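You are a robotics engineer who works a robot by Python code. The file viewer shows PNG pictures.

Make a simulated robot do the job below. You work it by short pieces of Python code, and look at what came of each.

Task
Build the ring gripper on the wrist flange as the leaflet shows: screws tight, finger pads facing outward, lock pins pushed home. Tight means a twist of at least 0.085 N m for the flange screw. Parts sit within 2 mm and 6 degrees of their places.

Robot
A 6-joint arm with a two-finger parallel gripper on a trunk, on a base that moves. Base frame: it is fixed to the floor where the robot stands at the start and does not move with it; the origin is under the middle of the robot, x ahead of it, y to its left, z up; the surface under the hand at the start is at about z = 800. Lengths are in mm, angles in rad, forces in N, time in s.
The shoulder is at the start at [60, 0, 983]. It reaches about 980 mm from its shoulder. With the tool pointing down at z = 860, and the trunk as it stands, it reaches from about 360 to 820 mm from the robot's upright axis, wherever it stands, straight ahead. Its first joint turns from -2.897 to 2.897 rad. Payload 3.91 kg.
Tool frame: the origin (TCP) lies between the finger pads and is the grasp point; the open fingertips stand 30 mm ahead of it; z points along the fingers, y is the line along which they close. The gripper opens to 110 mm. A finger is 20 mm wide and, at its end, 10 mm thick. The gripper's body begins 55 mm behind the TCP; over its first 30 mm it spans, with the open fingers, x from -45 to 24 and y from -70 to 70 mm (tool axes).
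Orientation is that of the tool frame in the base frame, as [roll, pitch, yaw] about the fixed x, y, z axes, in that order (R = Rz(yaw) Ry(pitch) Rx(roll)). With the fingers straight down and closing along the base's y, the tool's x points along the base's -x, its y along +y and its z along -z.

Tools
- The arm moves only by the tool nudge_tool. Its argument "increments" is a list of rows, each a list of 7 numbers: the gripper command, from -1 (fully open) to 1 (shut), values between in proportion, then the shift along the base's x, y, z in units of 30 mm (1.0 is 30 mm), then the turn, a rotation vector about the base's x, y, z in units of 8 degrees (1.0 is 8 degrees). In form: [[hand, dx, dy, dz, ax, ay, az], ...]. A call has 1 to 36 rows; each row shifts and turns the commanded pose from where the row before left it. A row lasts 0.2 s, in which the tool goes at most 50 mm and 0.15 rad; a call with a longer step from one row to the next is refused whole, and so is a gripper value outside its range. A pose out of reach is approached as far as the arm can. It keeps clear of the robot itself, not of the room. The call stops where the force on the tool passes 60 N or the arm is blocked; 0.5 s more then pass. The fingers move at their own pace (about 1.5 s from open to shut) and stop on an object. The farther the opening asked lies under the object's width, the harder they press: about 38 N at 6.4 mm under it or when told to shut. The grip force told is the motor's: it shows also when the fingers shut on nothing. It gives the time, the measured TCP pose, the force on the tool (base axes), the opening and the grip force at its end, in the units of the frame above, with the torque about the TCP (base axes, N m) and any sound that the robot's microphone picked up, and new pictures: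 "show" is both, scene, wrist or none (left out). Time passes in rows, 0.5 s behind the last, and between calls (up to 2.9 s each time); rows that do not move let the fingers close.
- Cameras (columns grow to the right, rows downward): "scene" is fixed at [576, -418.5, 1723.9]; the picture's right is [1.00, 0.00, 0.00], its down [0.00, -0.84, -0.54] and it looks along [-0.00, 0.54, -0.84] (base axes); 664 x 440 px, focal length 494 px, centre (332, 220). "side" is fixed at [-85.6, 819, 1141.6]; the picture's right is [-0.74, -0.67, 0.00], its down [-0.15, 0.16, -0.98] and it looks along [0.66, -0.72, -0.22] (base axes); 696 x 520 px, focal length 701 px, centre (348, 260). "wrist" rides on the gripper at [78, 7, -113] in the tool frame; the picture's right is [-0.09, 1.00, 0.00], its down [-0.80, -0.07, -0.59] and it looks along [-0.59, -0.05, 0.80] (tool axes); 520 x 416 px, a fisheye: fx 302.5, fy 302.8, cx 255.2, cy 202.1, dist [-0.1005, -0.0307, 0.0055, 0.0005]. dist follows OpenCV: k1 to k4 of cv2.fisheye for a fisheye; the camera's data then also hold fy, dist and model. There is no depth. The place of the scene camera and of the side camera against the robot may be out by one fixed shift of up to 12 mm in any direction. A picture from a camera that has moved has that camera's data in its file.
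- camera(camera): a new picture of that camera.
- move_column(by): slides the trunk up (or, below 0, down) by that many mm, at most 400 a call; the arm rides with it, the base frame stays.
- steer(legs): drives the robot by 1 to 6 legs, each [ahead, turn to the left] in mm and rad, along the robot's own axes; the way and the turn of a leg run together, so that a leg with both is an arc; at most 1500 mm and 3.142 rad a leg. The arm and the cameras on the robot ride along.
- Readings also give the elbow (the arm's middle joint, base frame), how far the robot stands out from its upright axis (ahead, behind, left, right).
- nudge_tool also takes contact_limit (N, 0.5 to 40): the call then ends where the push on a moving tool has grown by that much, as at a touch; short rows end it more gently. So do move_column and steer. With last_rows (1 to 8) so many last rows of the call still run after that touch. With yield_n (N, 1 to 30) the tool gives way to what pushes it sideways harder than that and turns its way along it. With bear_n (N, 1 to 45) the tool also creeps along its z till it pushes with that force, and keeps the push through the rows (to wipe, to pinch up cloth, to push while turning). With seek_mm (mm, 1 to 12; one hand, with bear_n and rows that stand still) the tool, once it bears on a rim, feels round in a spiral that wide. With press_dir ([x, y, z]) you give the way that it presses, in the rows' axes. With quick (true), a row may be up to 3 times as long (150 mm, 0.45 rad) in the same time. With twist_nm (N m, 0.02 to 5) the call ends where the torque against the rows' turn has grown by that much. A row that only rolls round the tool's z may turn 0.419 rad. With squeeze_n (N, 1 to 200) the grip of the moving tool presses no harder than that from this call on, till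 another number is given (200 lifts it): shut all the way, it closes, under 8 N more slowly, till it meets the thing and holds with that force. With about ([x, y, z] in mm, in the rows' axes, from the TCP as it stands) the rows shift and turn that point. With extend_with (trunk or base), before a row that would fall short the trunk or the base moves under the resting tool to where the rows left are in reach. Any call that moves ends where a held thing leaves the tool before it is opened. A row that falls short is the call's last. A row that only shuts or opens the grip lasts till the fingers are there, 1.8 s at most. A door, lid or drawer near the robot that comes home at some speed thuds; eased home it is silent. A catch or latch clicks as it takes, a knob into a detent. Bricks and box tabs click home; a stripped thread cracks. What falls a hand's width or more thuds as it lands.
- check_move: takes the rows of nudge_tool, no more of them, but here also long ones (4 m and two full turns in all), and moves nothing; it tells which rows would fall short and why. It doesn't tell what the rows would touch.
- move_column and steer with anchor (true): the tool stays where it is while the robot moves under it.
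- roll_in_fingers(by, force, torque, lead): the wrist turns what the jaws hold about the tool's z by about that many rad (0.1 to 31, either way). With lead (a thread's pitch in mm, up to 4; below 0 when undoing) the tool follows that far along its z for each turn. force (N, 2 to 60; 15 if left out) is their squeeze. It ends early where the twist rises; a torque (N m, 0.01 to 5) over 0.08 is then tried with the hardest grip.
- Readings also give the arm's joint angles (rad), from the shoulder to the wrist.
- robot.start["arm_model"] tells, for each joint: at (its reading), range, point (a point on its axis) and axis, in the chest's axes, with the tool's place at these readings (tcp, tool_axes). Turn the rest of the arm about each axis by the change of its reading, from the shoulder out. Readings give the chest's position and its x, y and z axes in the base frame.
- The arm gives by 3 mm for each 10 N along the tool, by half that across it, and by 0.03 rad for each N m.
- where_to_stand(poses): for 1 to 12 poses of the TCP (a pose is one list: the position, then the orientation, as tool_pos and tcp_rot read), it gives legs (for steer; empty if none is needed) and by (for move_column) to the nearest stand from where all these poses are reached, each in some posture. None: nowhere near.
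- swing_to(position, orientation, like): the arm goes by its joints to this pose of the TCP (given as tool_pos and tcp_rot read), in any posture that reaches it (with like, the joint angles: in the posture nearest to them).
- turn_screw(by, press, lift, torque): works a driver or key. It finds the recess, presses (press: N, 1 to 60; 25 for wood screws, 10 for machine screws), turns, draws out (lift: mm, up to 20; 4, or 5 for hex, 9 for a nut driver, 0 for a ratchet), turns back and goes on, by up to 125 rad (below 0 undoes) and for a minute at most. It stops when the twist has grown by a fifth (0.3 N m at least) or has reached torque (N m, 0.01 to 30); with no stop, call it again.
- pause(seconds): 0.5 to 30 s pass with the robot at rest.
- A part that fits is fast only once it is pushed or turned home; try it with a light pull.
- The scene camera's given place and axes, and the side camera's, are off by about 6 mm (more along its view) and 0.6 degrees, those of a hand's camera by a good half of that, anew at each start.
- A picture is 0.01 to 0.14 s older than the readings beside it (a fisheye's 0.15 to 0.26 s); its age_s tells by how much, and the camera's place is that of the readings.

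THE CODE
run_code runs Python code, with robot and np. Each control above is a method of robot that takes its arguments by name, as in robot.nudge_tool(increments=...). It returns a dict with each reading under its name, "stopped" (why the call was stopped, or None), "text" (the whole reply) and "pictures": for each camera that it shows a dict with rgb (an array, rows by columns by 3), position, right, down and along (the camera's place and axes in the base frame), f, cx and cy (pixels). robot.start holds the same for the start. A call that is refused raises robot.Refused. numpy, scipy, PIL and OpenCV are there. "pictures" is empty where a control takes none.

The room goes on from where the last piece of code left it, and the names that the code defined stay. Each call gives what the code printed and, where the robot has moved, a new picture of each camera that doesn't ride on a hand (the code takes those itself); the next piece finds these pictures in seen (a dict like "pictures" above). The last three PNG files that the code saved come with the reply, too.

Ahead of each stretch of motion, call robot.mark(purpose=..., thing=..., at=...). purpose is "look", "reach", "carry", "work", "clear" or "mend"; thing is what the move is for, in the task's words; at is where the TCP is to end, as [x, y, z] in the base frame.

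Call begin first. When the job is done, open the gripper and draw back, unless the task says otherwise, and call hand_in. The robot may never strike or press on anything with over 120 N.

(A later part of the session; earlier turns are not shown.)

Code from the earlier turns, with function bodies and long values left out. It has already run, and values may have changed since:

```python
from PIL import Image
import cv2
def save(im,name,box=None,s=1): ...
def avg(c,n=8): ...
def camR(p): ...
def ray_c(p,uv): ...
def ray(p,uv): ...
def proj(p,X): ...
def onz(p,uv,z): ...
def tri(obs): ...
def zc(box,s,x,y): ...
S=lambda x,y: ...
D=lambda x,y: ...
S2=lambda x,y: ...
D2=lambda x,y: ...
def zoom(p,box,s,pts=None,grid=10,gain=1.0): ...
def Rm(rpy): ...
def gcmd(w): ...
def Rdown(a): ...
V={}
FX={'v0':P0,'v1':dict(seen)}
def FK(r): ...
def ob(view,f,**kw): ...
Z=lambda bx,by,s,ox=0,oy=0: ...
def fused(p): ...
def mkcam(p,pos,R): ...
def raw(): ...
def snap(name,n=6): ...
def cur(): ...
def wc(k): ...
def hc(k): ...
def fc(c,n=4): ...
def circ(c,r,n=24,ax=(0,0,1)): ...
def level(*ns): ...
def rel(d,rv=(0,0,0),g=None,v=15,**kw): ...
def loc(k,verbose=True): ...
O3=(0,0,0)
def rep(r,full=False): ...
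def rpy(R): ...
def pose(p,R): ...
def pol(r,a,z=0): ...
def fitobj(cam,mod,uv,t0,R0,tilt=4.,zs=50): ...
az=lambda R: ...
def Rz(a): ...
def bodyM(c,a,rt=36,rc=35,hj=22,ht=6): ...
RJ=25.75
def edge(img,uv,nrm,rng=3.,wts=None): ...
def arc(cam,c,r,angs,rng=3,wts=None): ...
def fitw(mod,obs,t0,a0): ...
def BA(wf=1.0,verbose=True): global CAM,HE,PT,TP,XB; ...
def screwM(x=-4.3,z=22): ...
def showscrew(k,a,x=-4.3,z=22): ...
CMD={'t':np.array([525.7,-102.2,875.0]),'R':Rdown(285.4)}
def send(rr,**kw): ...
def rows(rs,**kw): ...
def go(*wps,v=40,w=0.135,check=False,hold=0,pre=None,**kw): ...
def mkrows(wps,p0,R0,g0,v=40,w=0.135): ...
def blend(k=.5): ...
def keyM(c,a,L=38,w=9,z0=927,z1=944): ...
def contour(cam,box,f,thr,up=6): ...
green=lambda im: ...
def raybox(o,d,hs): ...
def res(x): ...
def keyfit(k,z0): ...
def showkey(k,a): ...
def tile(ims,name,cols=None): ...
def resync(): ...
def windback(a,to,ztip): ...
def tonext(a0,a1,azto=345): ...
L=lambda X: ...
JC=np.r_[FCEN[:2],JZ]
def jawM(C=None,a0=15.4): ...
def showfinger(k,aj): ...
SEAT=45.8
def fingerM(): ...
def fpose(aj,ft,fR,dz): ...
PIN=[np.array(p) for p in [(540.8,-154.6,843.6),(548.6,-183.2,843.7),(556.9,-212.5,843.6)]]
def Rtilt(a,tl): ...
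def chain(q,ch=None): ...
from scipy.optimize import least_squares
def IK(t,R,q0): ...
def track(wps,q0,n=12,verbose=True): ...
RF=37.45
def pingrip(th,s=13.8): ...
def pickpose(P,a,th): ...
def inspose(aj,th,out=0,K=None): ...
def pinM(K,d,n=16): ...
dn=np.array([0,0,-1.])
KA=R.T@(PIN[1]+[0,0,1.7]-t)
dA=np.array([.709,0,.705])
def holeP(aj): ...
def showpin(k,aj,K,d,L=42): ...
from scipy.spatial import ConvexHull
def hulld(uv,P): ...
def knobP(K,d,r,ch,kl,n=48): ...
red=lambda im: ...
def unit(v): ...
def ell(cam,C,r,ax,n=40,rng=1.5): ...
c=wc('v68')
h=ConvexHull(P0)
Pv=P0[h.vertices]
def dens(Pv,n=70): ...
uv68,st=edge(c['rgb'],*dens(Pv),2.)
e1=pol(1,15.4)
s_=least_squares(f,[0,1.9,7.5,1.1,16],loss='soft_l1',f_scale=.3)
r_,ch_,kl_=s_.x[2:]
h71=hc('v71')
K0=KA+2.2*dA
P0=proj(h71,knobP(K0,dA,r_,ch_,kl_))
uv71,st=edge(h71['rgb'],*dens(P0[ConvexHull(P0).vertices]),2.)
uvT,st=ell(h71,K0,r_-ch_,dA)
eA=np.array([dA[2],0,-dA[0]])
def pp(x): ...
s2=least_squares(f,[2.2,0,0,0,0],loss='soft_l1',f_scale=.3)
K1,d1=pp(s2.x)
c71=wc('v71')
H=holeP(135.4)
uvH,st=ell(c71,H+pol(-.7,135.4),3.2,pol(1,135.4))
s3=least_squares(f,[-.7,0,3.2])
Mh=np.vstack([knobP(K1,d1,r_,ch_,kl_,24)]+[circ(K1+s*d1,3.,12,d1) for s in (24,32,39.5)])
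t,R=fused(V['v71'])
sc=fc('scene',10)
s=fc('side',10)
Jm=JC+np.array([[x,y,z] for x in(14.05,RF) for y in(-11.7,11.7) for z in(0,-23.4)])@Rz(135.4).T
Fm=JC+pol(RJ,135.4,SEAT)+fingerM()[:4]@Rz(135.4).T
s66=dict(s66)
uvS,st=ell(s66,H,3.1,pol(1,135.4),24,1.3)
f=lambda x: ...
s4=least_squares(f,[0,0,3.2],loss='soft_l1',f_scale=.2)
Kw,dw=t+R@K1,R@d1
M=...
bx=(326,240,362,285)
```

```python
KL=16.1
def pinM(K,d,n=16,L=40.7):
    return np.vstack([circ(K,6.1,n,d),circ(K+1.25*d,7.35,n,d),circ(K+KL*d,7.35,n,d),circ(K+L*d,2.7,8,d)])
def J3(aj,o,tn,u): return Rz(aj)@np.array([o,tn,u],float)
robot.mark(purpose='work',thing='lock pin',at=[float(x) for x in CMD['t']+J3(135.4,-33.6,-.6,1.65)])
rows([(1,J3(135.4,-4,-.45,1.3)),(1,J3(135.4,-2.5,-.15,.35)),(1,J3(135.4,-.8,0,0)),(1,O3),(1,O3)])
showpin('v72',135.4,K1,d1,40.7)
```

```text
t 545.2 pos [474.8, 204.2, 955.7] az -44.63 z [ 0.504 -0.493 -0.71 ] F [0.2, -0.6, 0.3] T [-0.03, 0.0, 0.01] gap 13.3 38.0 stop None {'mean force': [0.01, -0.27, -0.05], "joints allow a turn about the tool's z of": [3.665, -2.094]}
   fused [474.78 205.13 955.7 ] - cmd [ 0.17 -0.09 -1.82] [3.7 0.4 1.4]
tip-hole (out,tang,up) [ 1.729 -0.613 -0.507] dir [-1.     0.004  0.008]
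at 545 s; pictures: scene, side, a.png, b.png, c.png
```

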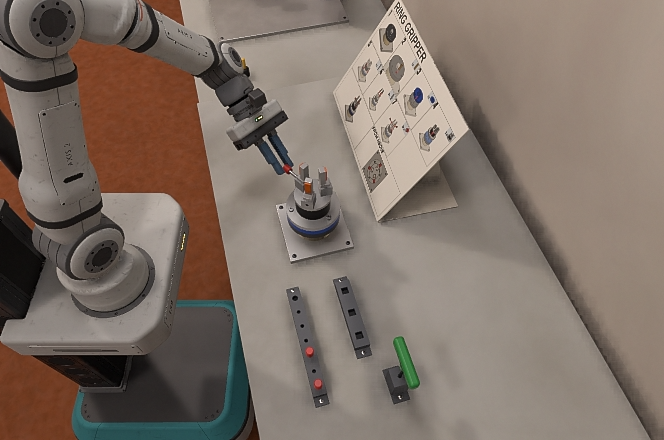

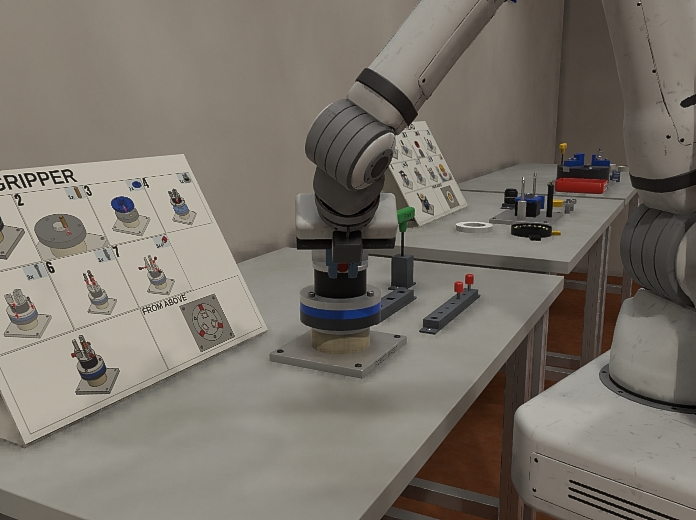

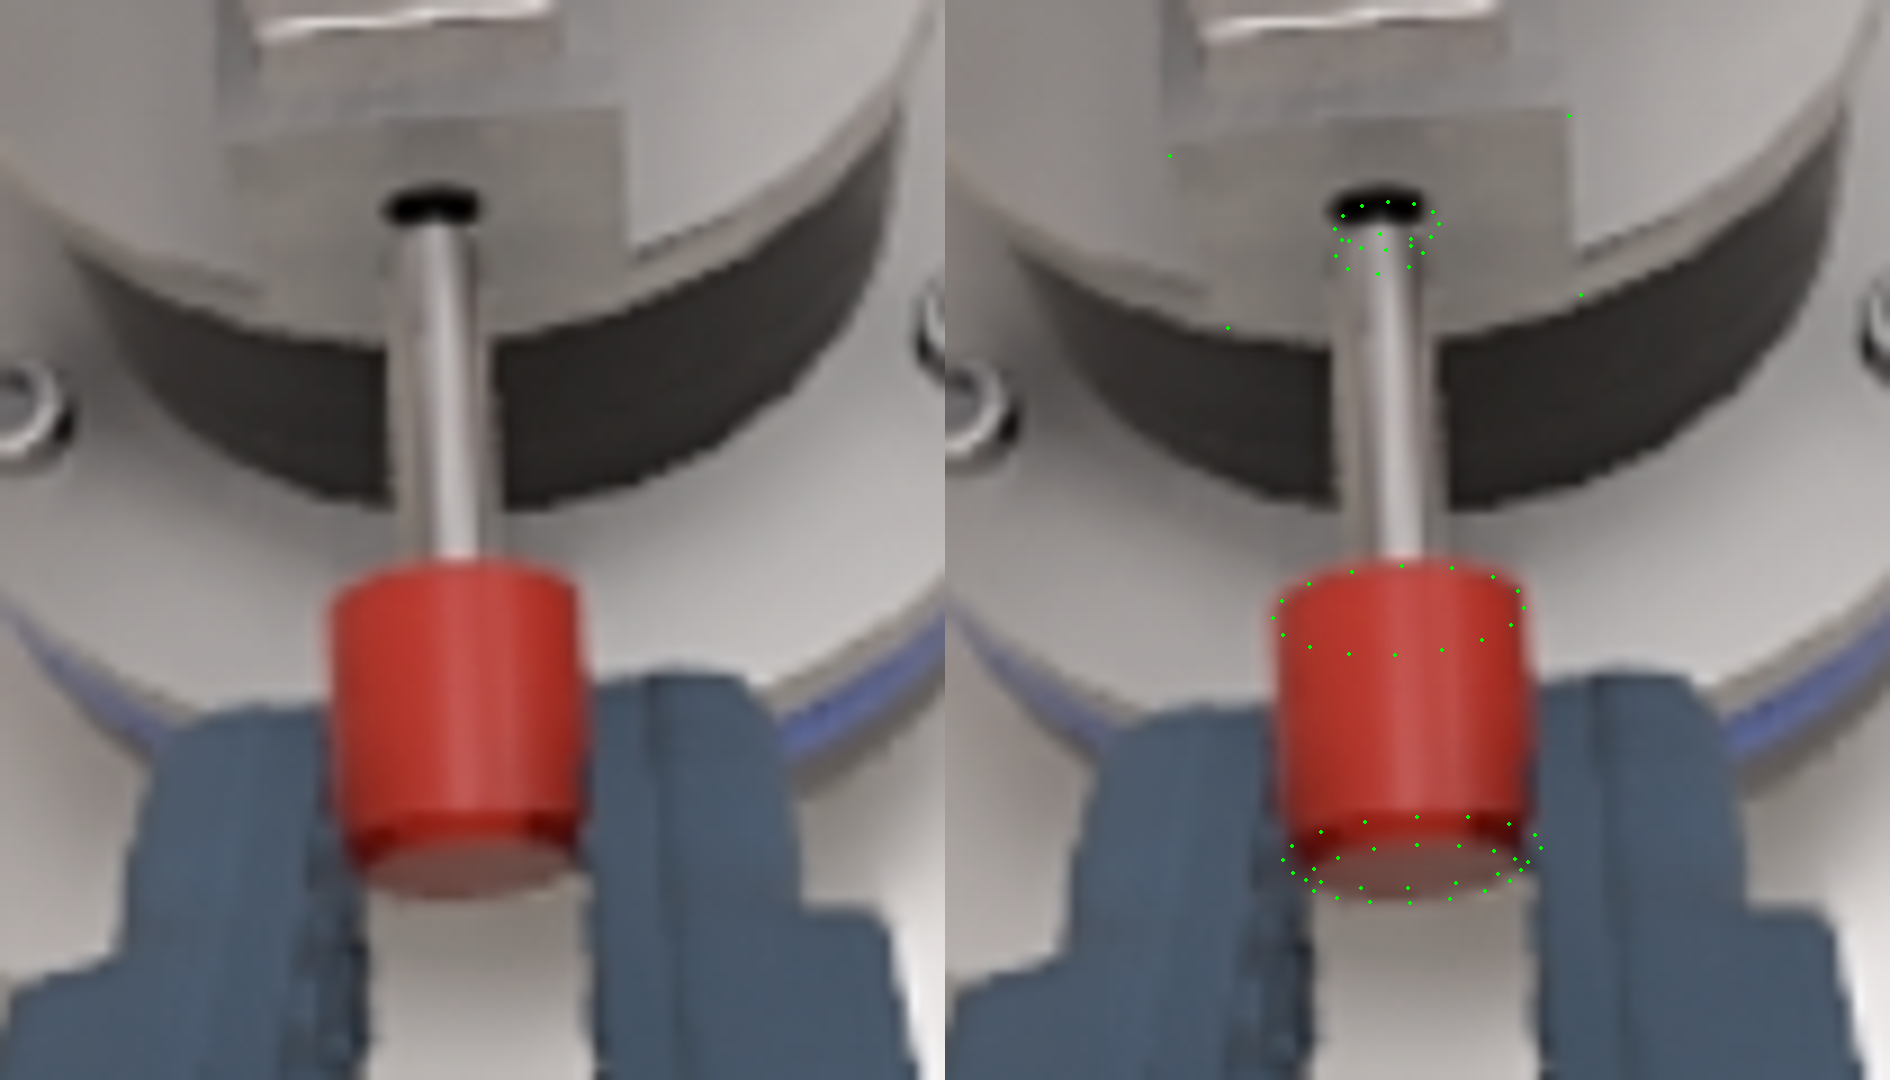

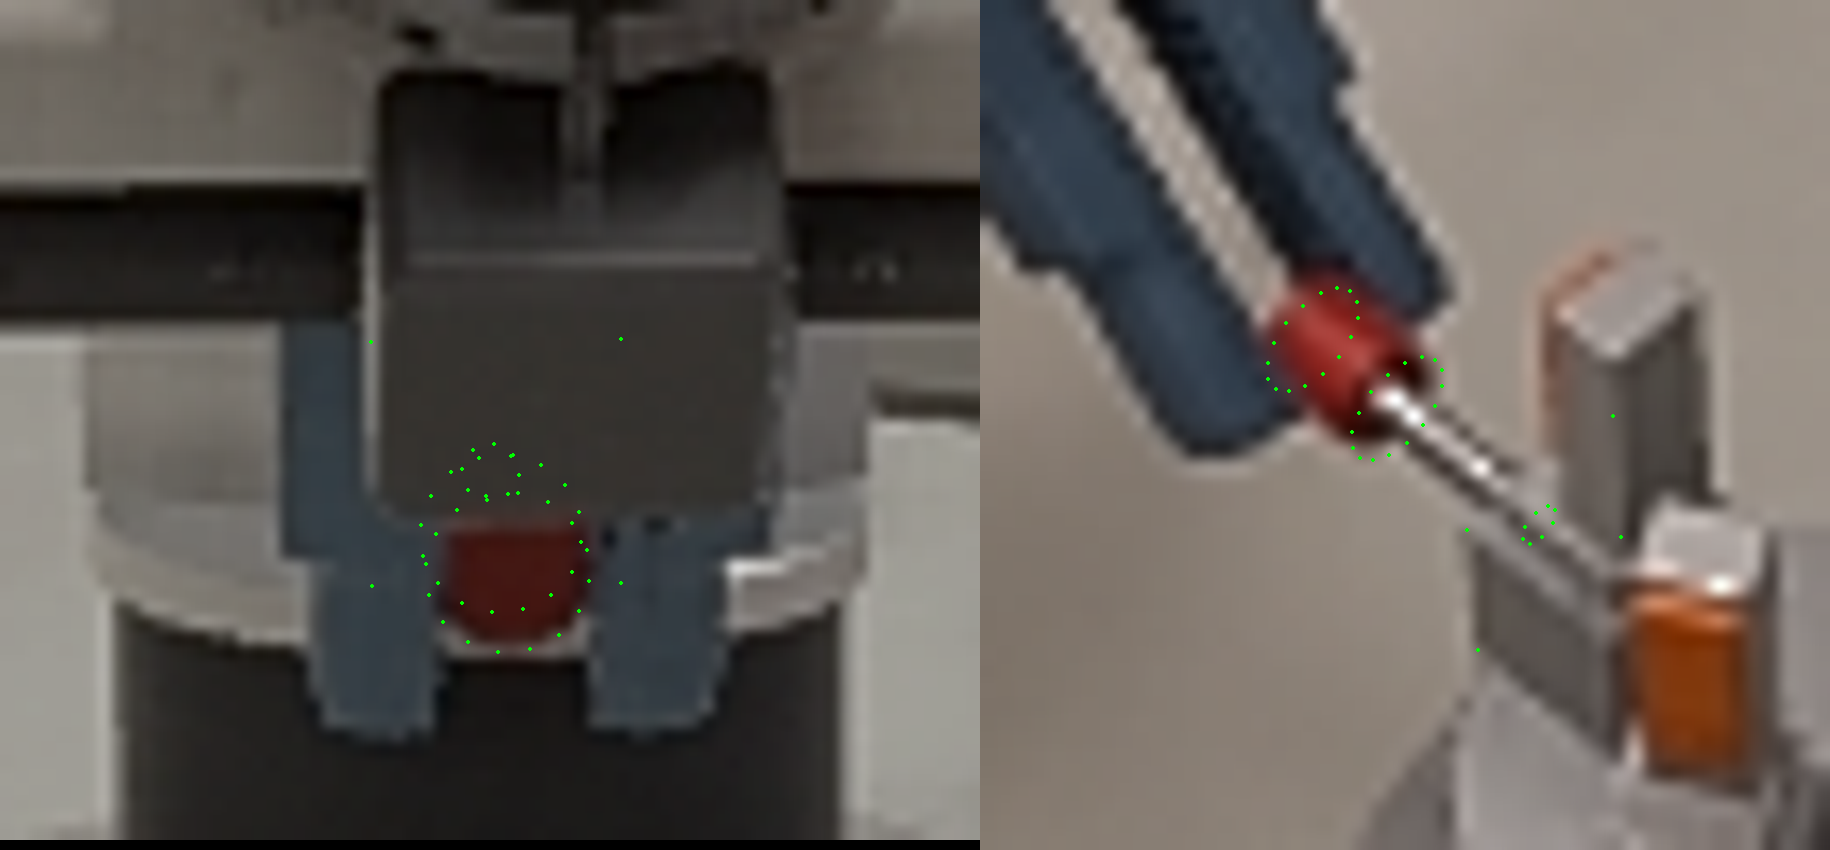

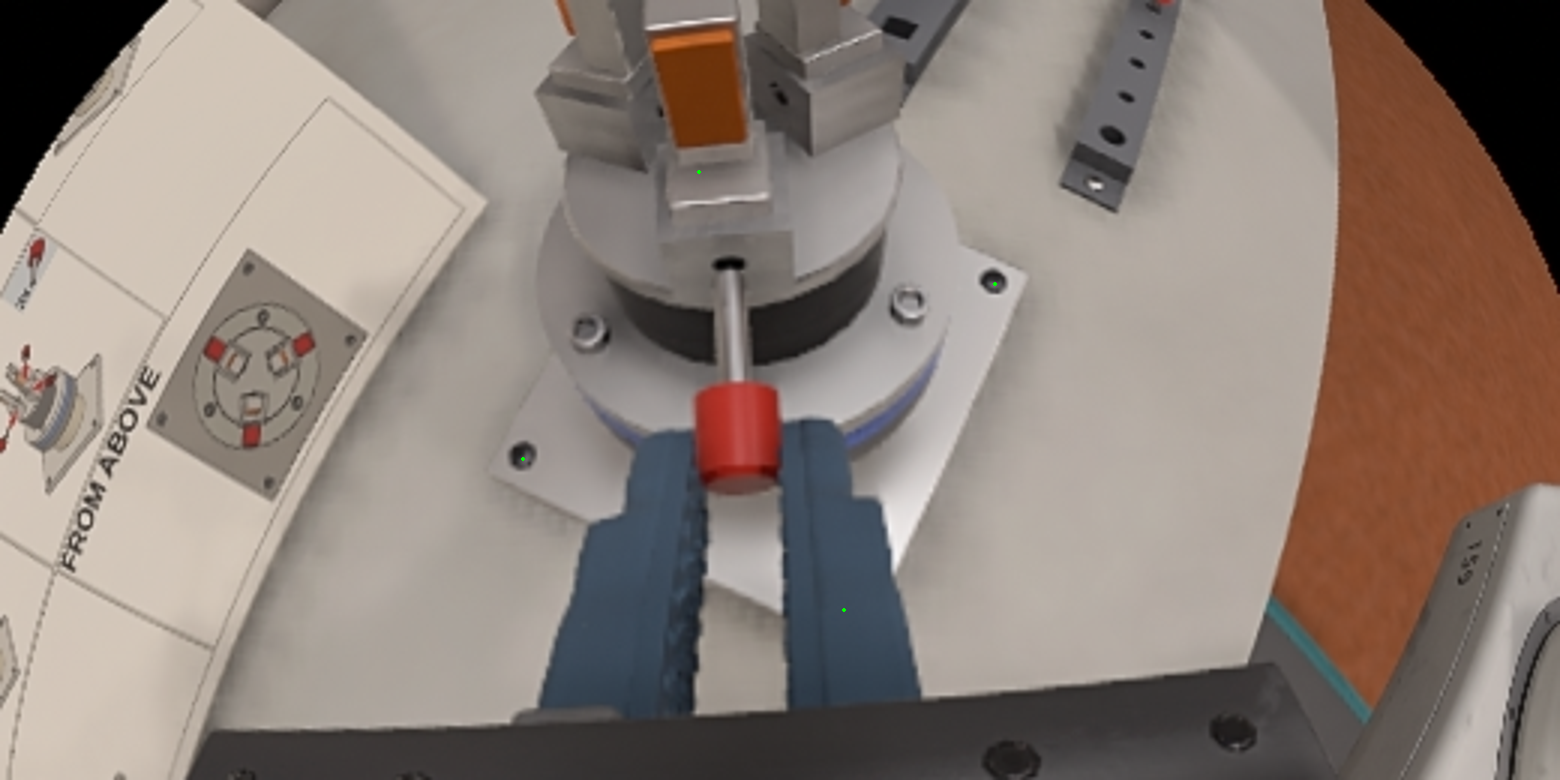

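```python
rows([(1,J3(135.4,-2,.15,0))]+[(1,J3(135.4,-2,0,0))]*2+[(1,J3(135.4,-3,0,0))]*6+[(1,J3(135.4,-2,0,0))]*3,contact_limit=7)
showpin('v73',135.4,K1,d1,40.7)
```

```text
t 547.8 pos [492.6, 186.7, 957.2] az -44.75 z [ 0.503 -0.493 -0.71 ] F [-3.3, 2.7, -1.1] T [0.03, 0.06, -0.01] gap 13.3 38.4 stop None {"joints allow a turn about the tool's z of": [3.84, -2.094]}
   fused [493.52 185.85 957.24] - cmd [-2.35  1.8  -0.28] [5.7 0.4 0.9]
tip-hole (out,tang,up) [-25.131  -0.027   0.95 ] dir [-1.     0.005  0.006]
at 548 s; pictures: scene, side, a.png, b.png, c.png
```

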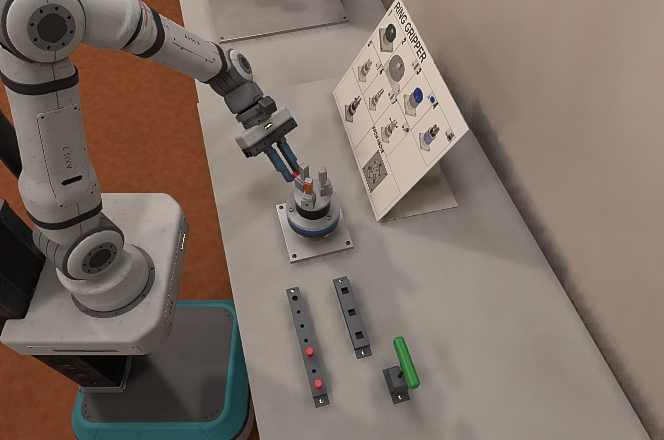

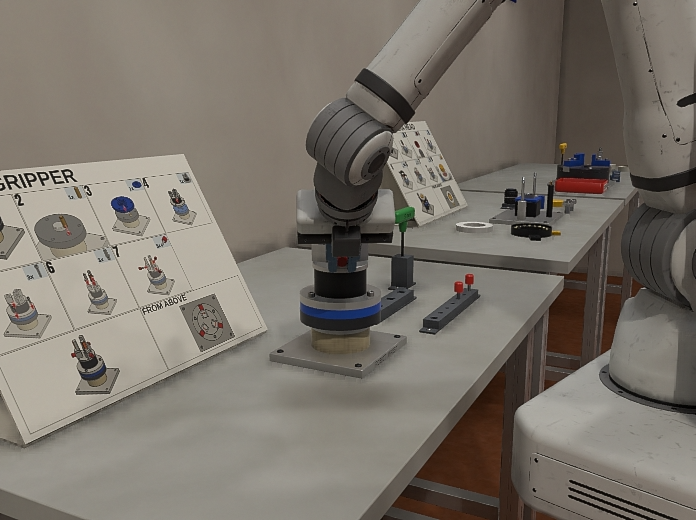

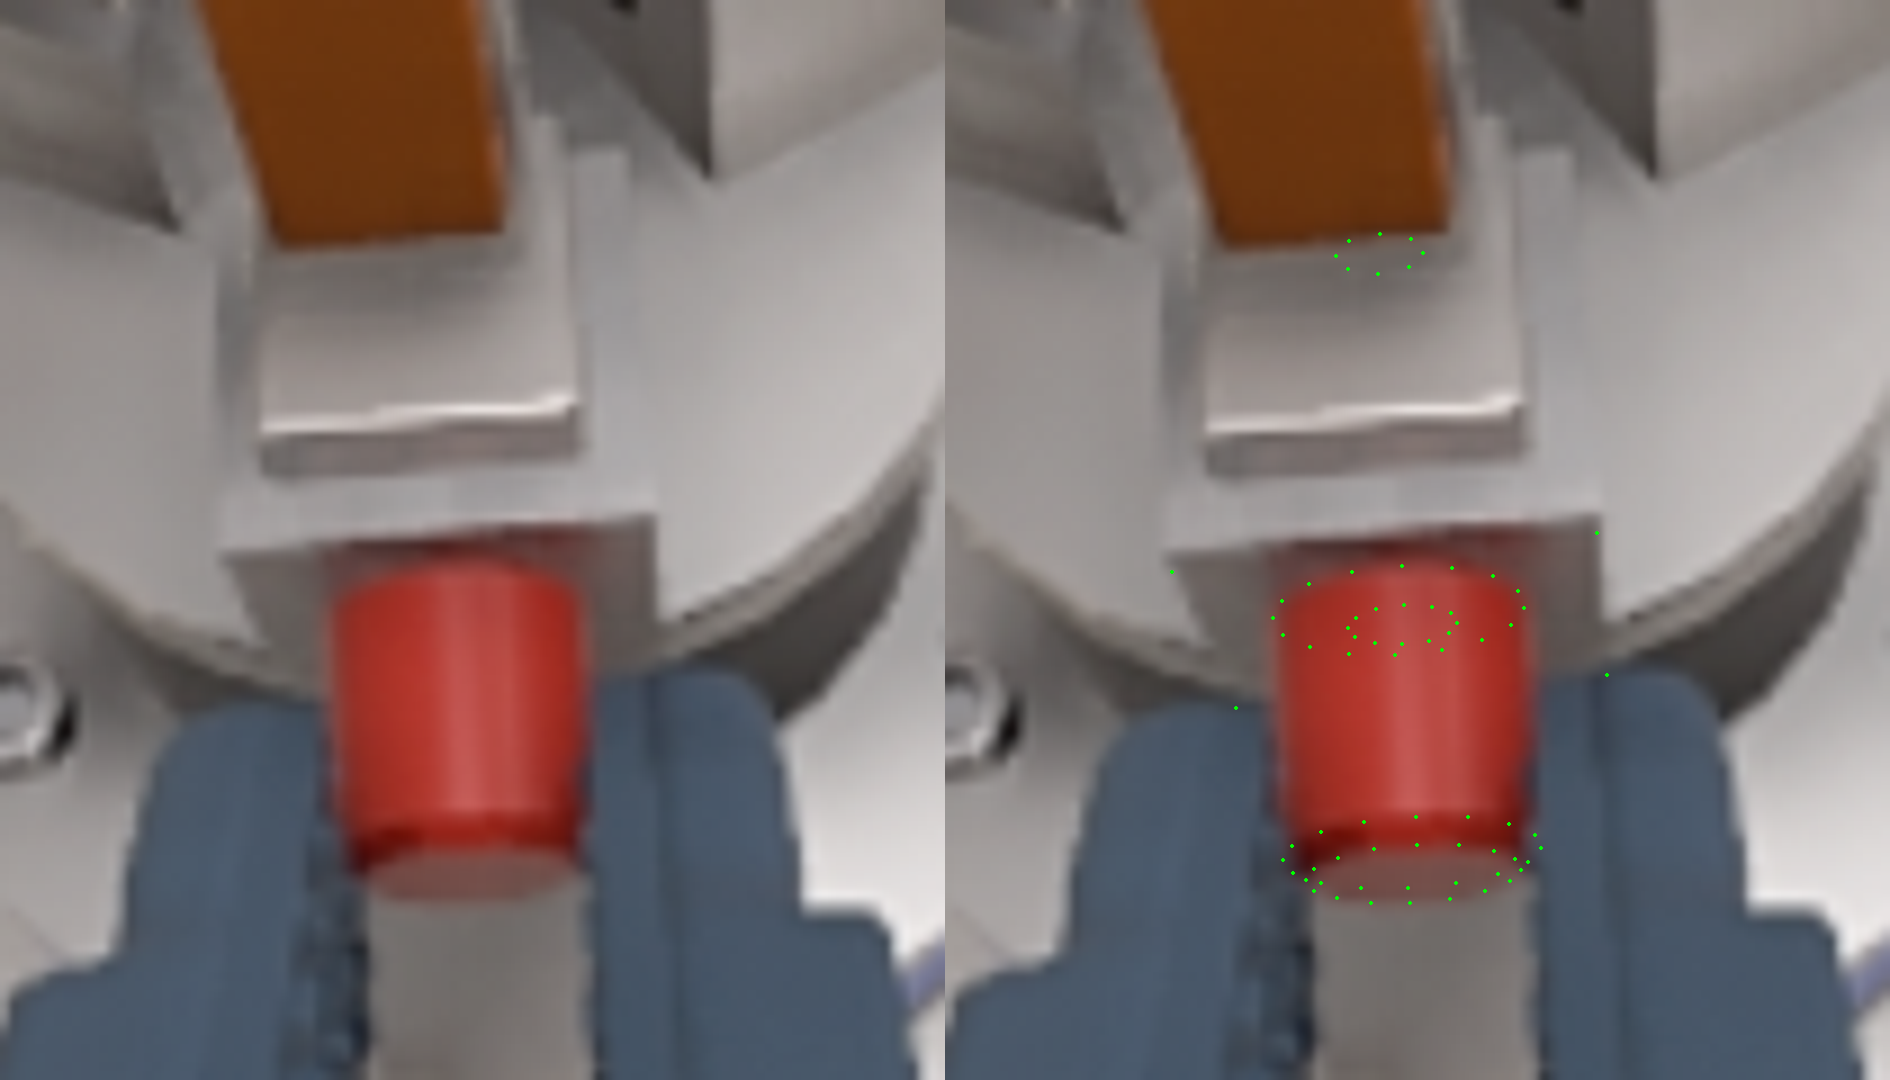

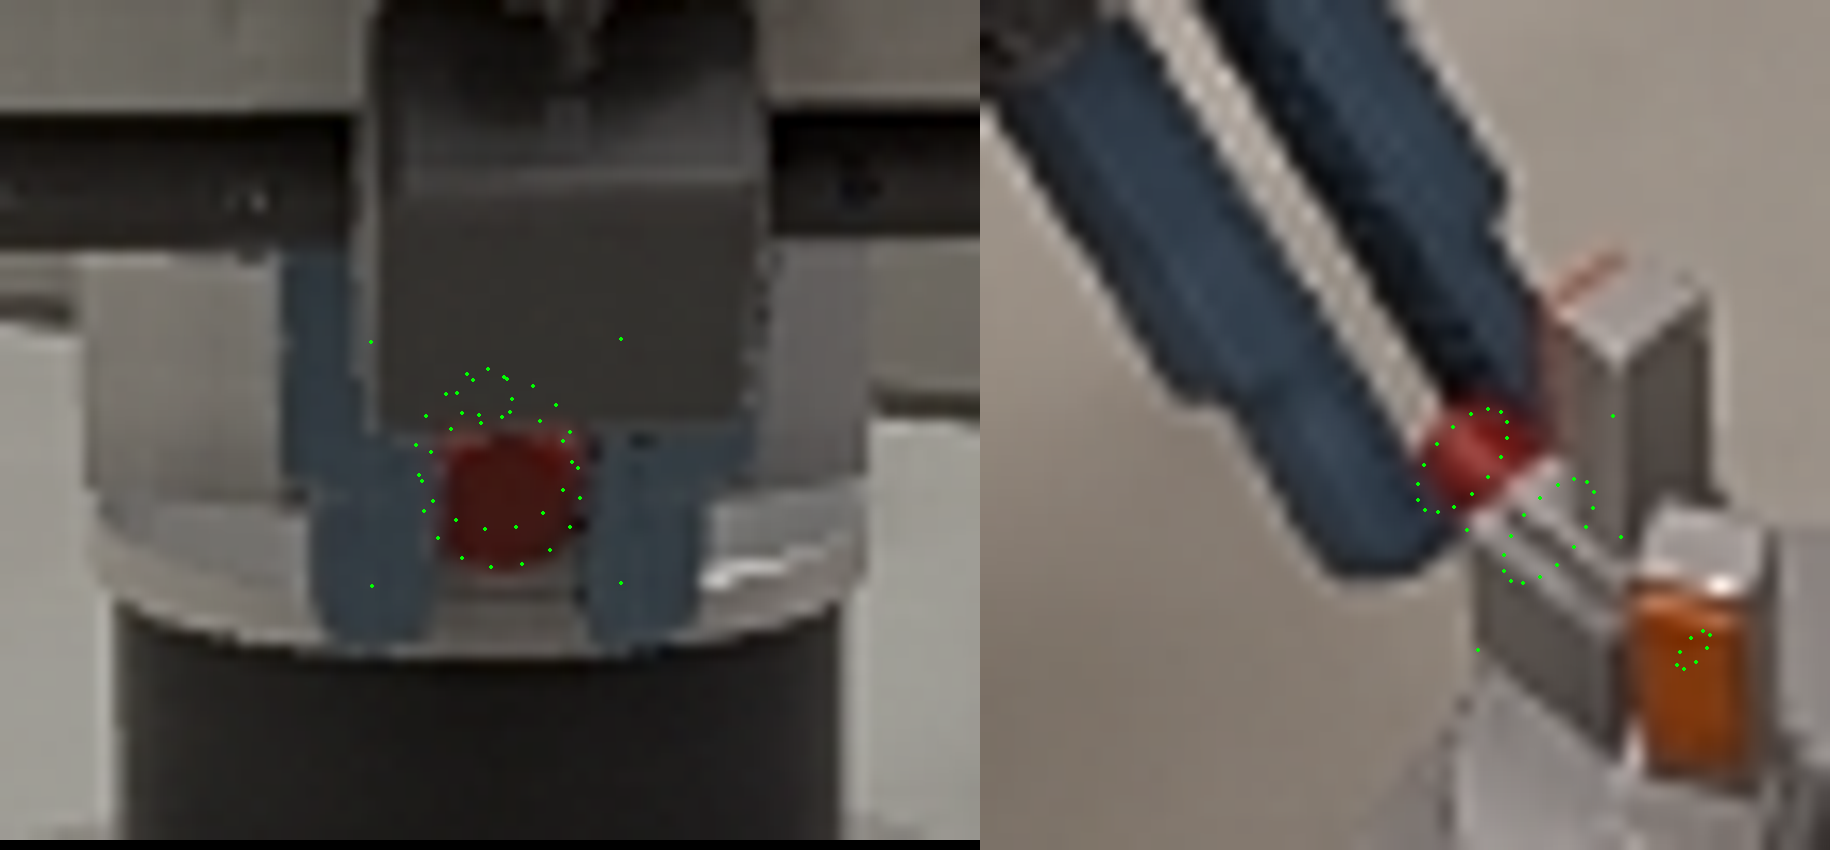

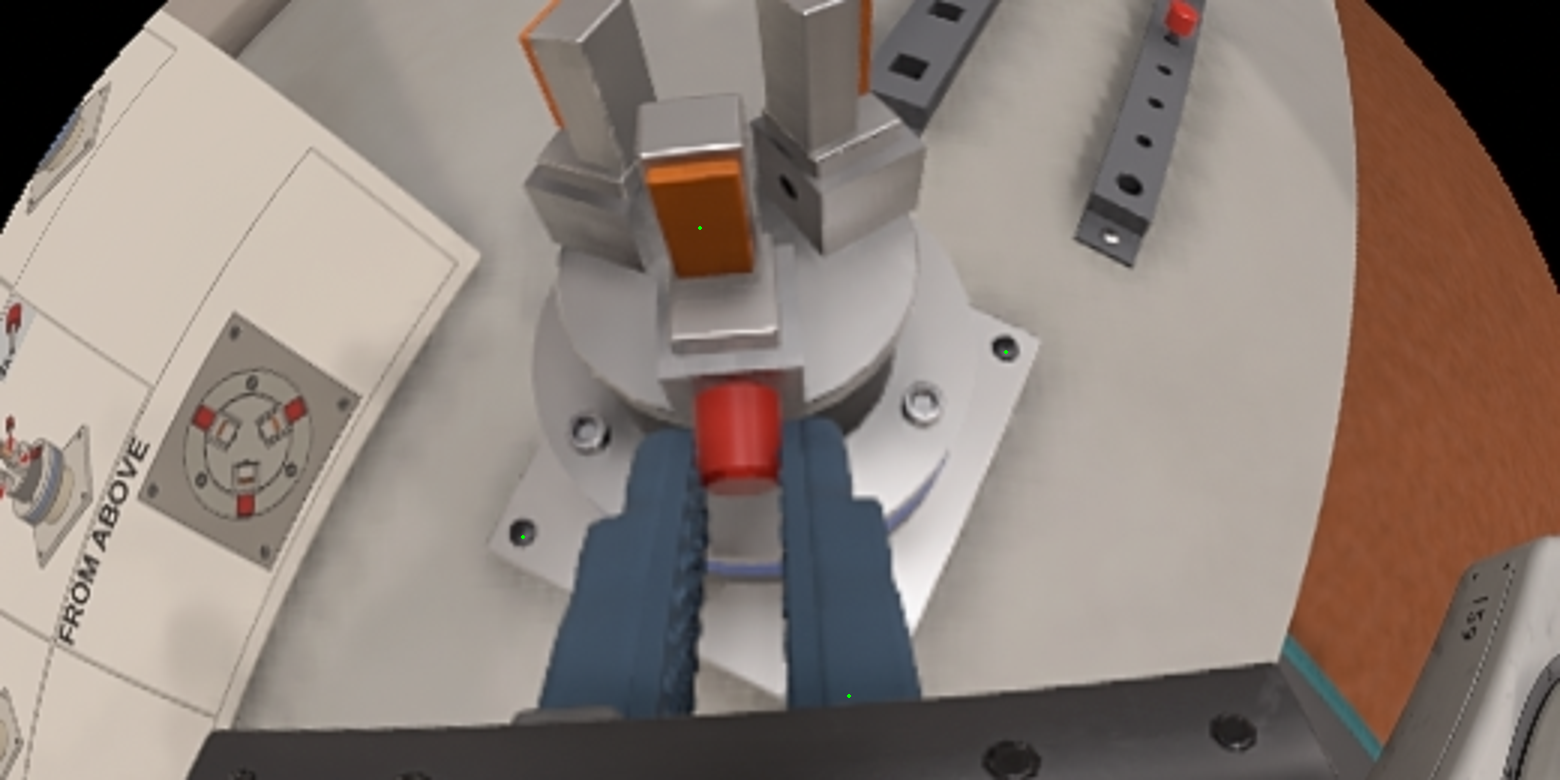

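```python
r=rows([(1,J3(135.4,-1.5,0,0))]*4+[(1,O3)]*2,contact_limit=16)
print(r['text'])
snap('v74')
bx=(210,105,280,172)
tile([zoom(V['v73'],bx,12,gain=1.2),zoom(V['v74'],bx,12,gain=1.2)],'a.png')
```

```text
t 549.4 pos [494.7, 185.4, 958.4] az -44.92 z [ 0.499 -0.49  -0.714] F [-1.6, 2.7, 0.8] T [0.04, 0.0, 0.01] gap 13.3 37.8 stop stopped in row 5: the force on the tool changed by as much as was asked; the commanded pose now lies on the row's line, as far along as the tool got {"joints allow a turn about the tool's z of": [3.84, -2.094]}
   fused [495.33 184.19 958.21] - cmd [-4.81  4.36  0.7 ] [10.8  5.3 -1.4]
time_s: 549.4
tool_pos: [494.7, 185.4, 958.4]
tcp_rot: [-3.136, -0.775, -0.784]
contact_force: [-1.6, 2.7, 0.8]
wrist_torque: [0.04, 0.0, 0.01]
finger_gap: 13.3
grasp_force: 37.8
joint angles: [-0.845, 0.201, 0.0, 2.257, -0.969, 1.011, -0.836]
elbow: [220.0, 86.2, 1369.0]
joints allow a turn about the tool's z of: [3.84, -2.094]
trunk travel left (down, up): [-408.0, 202.0]
robot x, y, heading: [80.8, 0.1, 0.002]
stands out: [446.0, 260.0, 341.0, 263.0]
chest position: [81.4, 0.4, 982.6]
chest axes: [[1.0, 0.0, 0.0001], [0.0, 1.0, -0.0002], [-0.0001, 0.0002, 1.0]]
stopped in row 5: the force on the tool changed by as much as was asked; the commanded pose now lies on the row's line, as far along as the tool got
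at 549 s; pictures: scene, side, a.png
```

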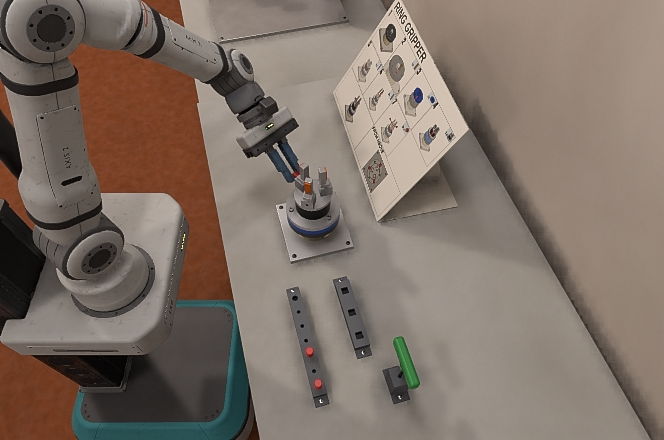

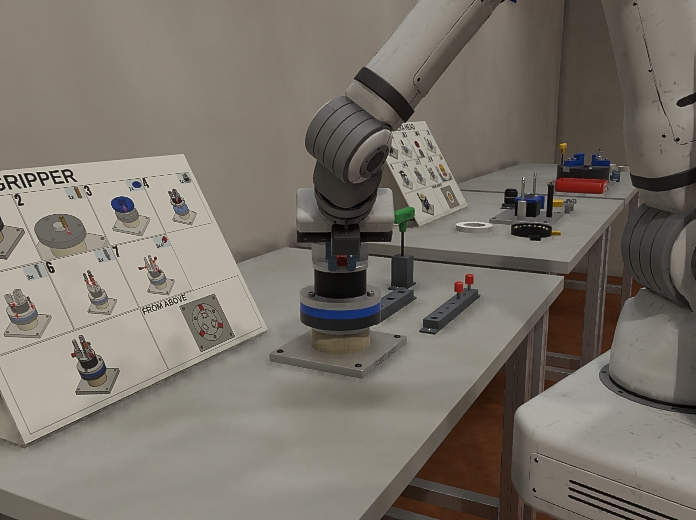

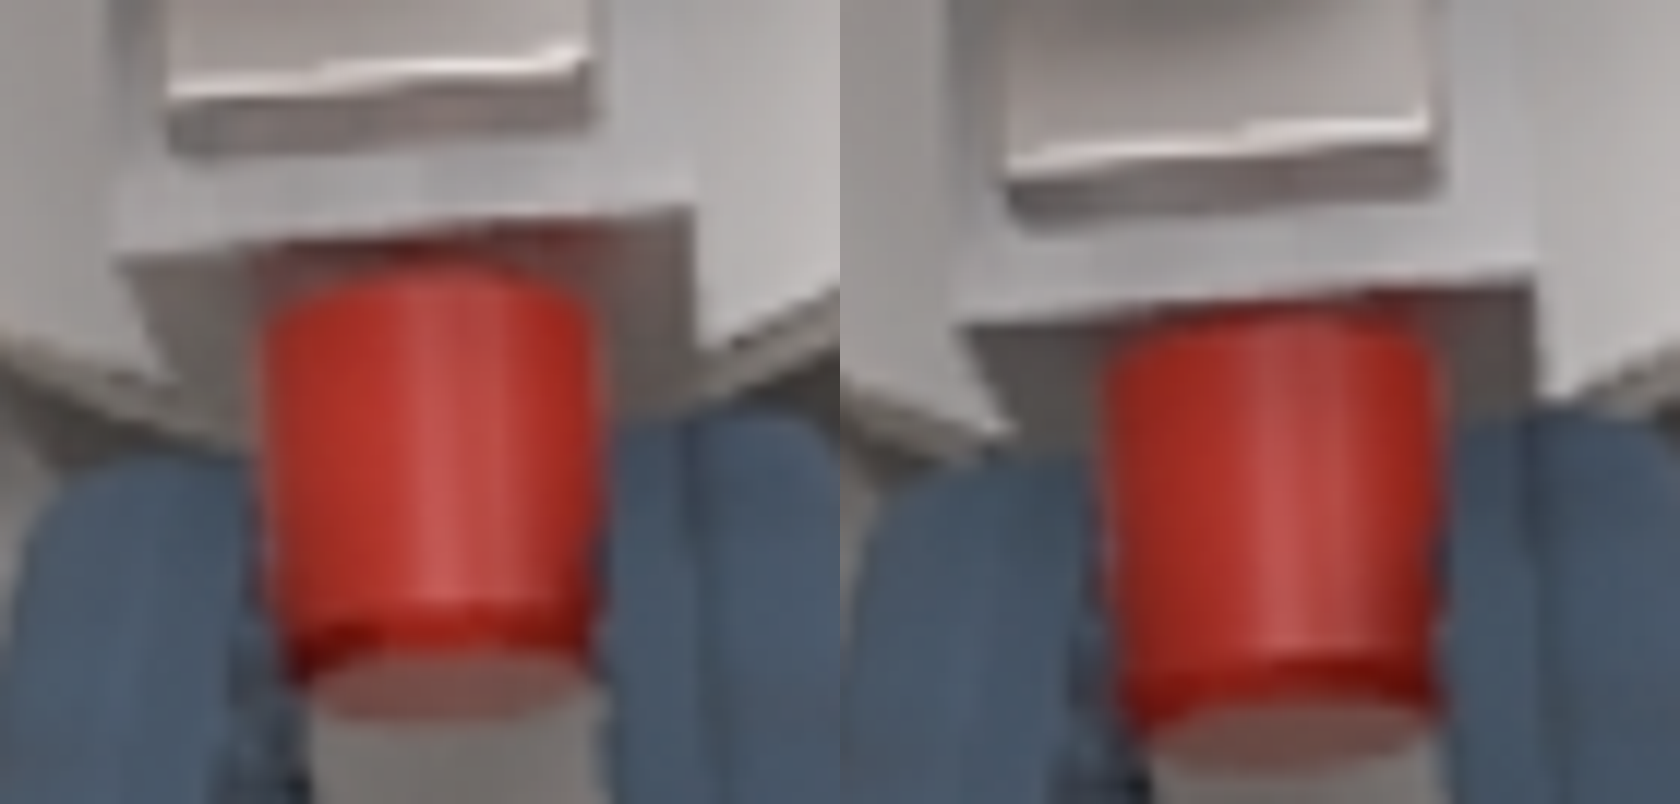

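```python
t,R=cur(); u=pol(1,135.4); CMD['t']=CMD['t']+u*(u@(t-CMD['t']))
r=rows([(1,J3(135.4,1,0,0))]*3+[(1,O3)]*3,contact_limit=6)
snap('v75')
tile([zoom(V['v74'],bx,12,gain=1.2),zoom(V['v75'],bx,12,gain=1.2)],'a.png')
```

```text
t 550.7 pos [493.6, 185.9, 957.0] az -44.92 z [ 0.499 -0.49  -0.714] F [-0.3, -0.2, -0.1] T [0.01, -0.02, 0.0] gap 13.2 37.7 stop None {'mean force': [-0.01, -0.14, -0.12], "joints allow a turn about the tool's z of": [3.84, -2.094]}
   fused [493.38 185.97 957.14] - cmd [-0.01 -0.52 -0.38] [10.4  5.7 -1.5]
at 551 s; pictures: scene, side, a.png
```

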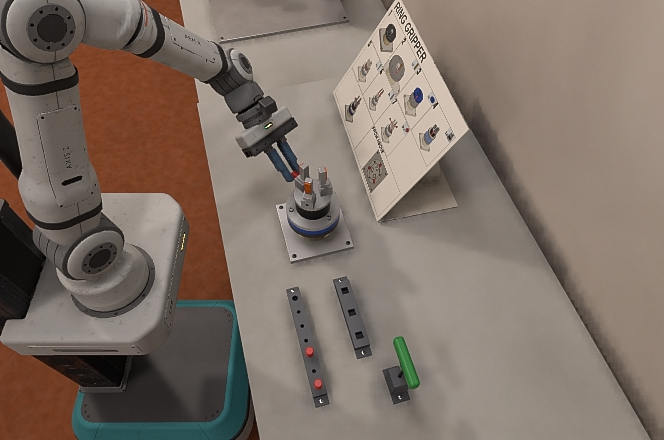

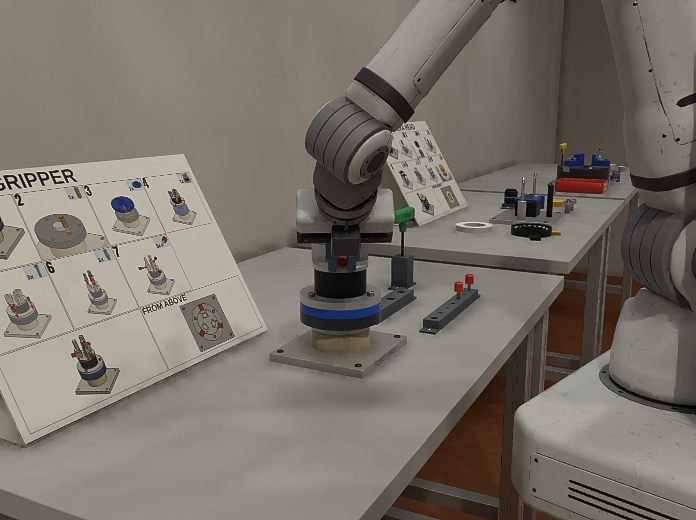

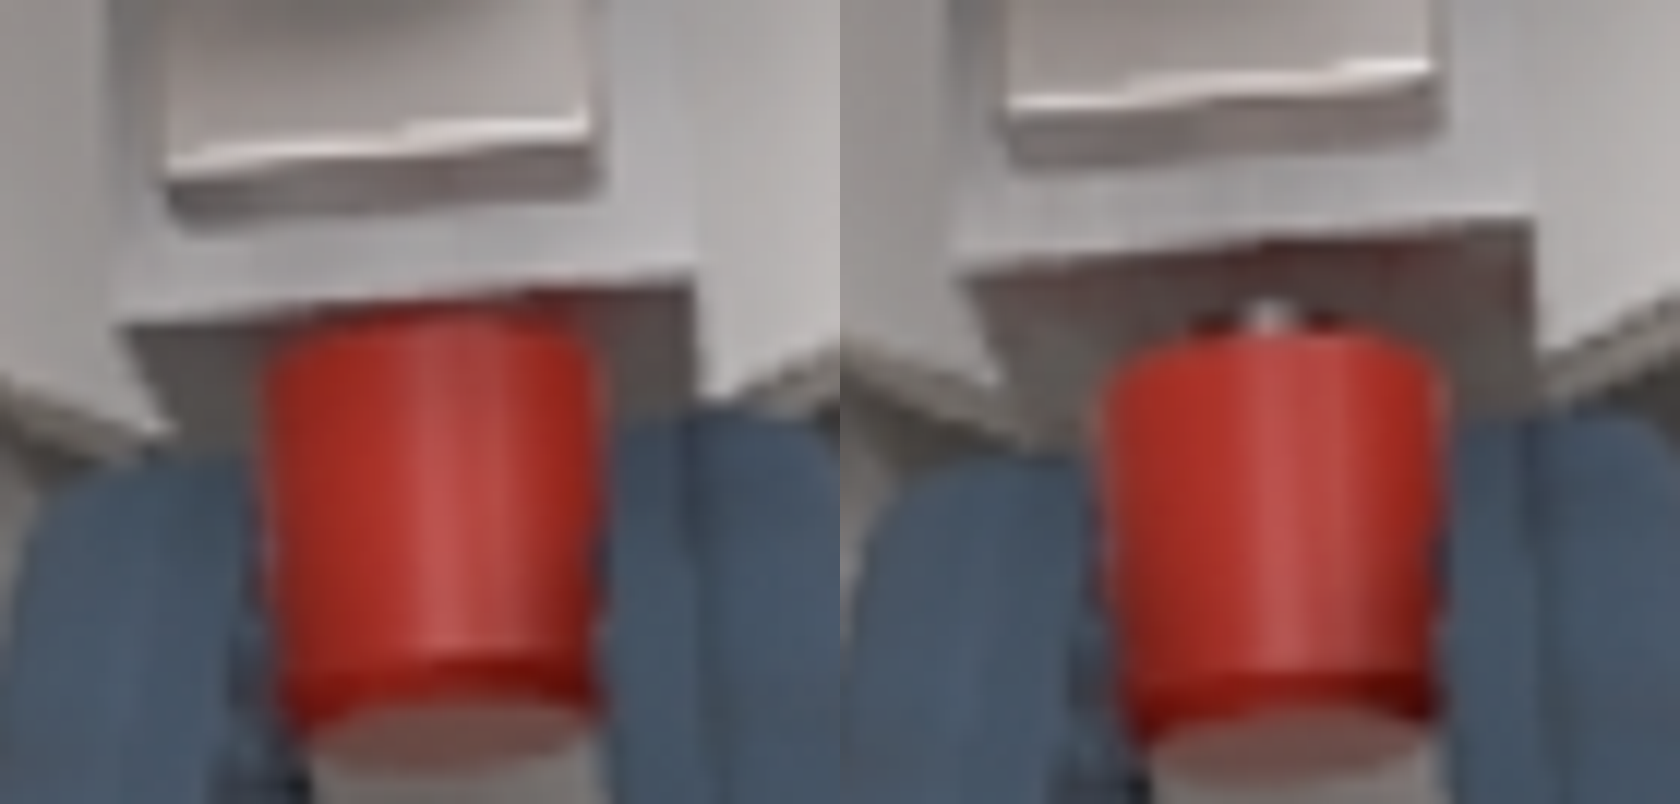

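```python
def rectleaf(c,u0,u1,v0,v1,s=6):
    O=np.array([588,554,805.]); eu=unit(np.array([684,149,804.])-O); ev=unit(np.array([830,182,1064.])-[684,149,804.])
    U,Vv=np.meshgrid(np.arange(u0,u1,1/s),np.arange(v1,v0,-1/s)); X=O+U.reshape(-1,1)*eu+Vv.reshape(-1,1)*ev
    uv=proj(c,X).astype(np.float32)
    return Image.fromarray(cv2.remap(c['rgb'],uv[:,0].reshape(U.shape),uv[:,1].reshape(U.shape),cv2.INTER_CUBIC))
tile([rectleaf(wc('v71'),200,350,0,200,6),rectleaf(wc('v72'),200,350,0,200,6)],'a.png')
O=np.array([588,554,805.]); eu=unit(np.array([684,149,804.])-O); ev=unit(np.array([830,182,1064.])-[684,149,804.]); X=O+260*eu+145*ev
for k in V:
    c=wc(k); u_=proj(c,X)[0]; d=np.linalg.norm(np.array(c['position'])-X)
    if 0<u_[0]<520 and 0<u_[1]<240: print(k,u_.round(),round(d))
```

```text
v1 [505. 197.] 371
v6 [517.  28.] 257
v41 [ 32. 202.] 350
v43 [495. 172.] 327
v44 [ 8. 43.] 332
v47 [47. 21.] 271
v48 [ 77. 226.] 323
v50 [26. 98.] 290
v52 [485. 100.] 276
v70 [  9. 122.] 332
v71 [  9. 122.] 332
v72 [  8. 128.] 328
v73 [  3. 152.] 321
v74 [  3. 155.] 320
v75 [  3. 153.] 320
at 551 s; pictures: a.png
```

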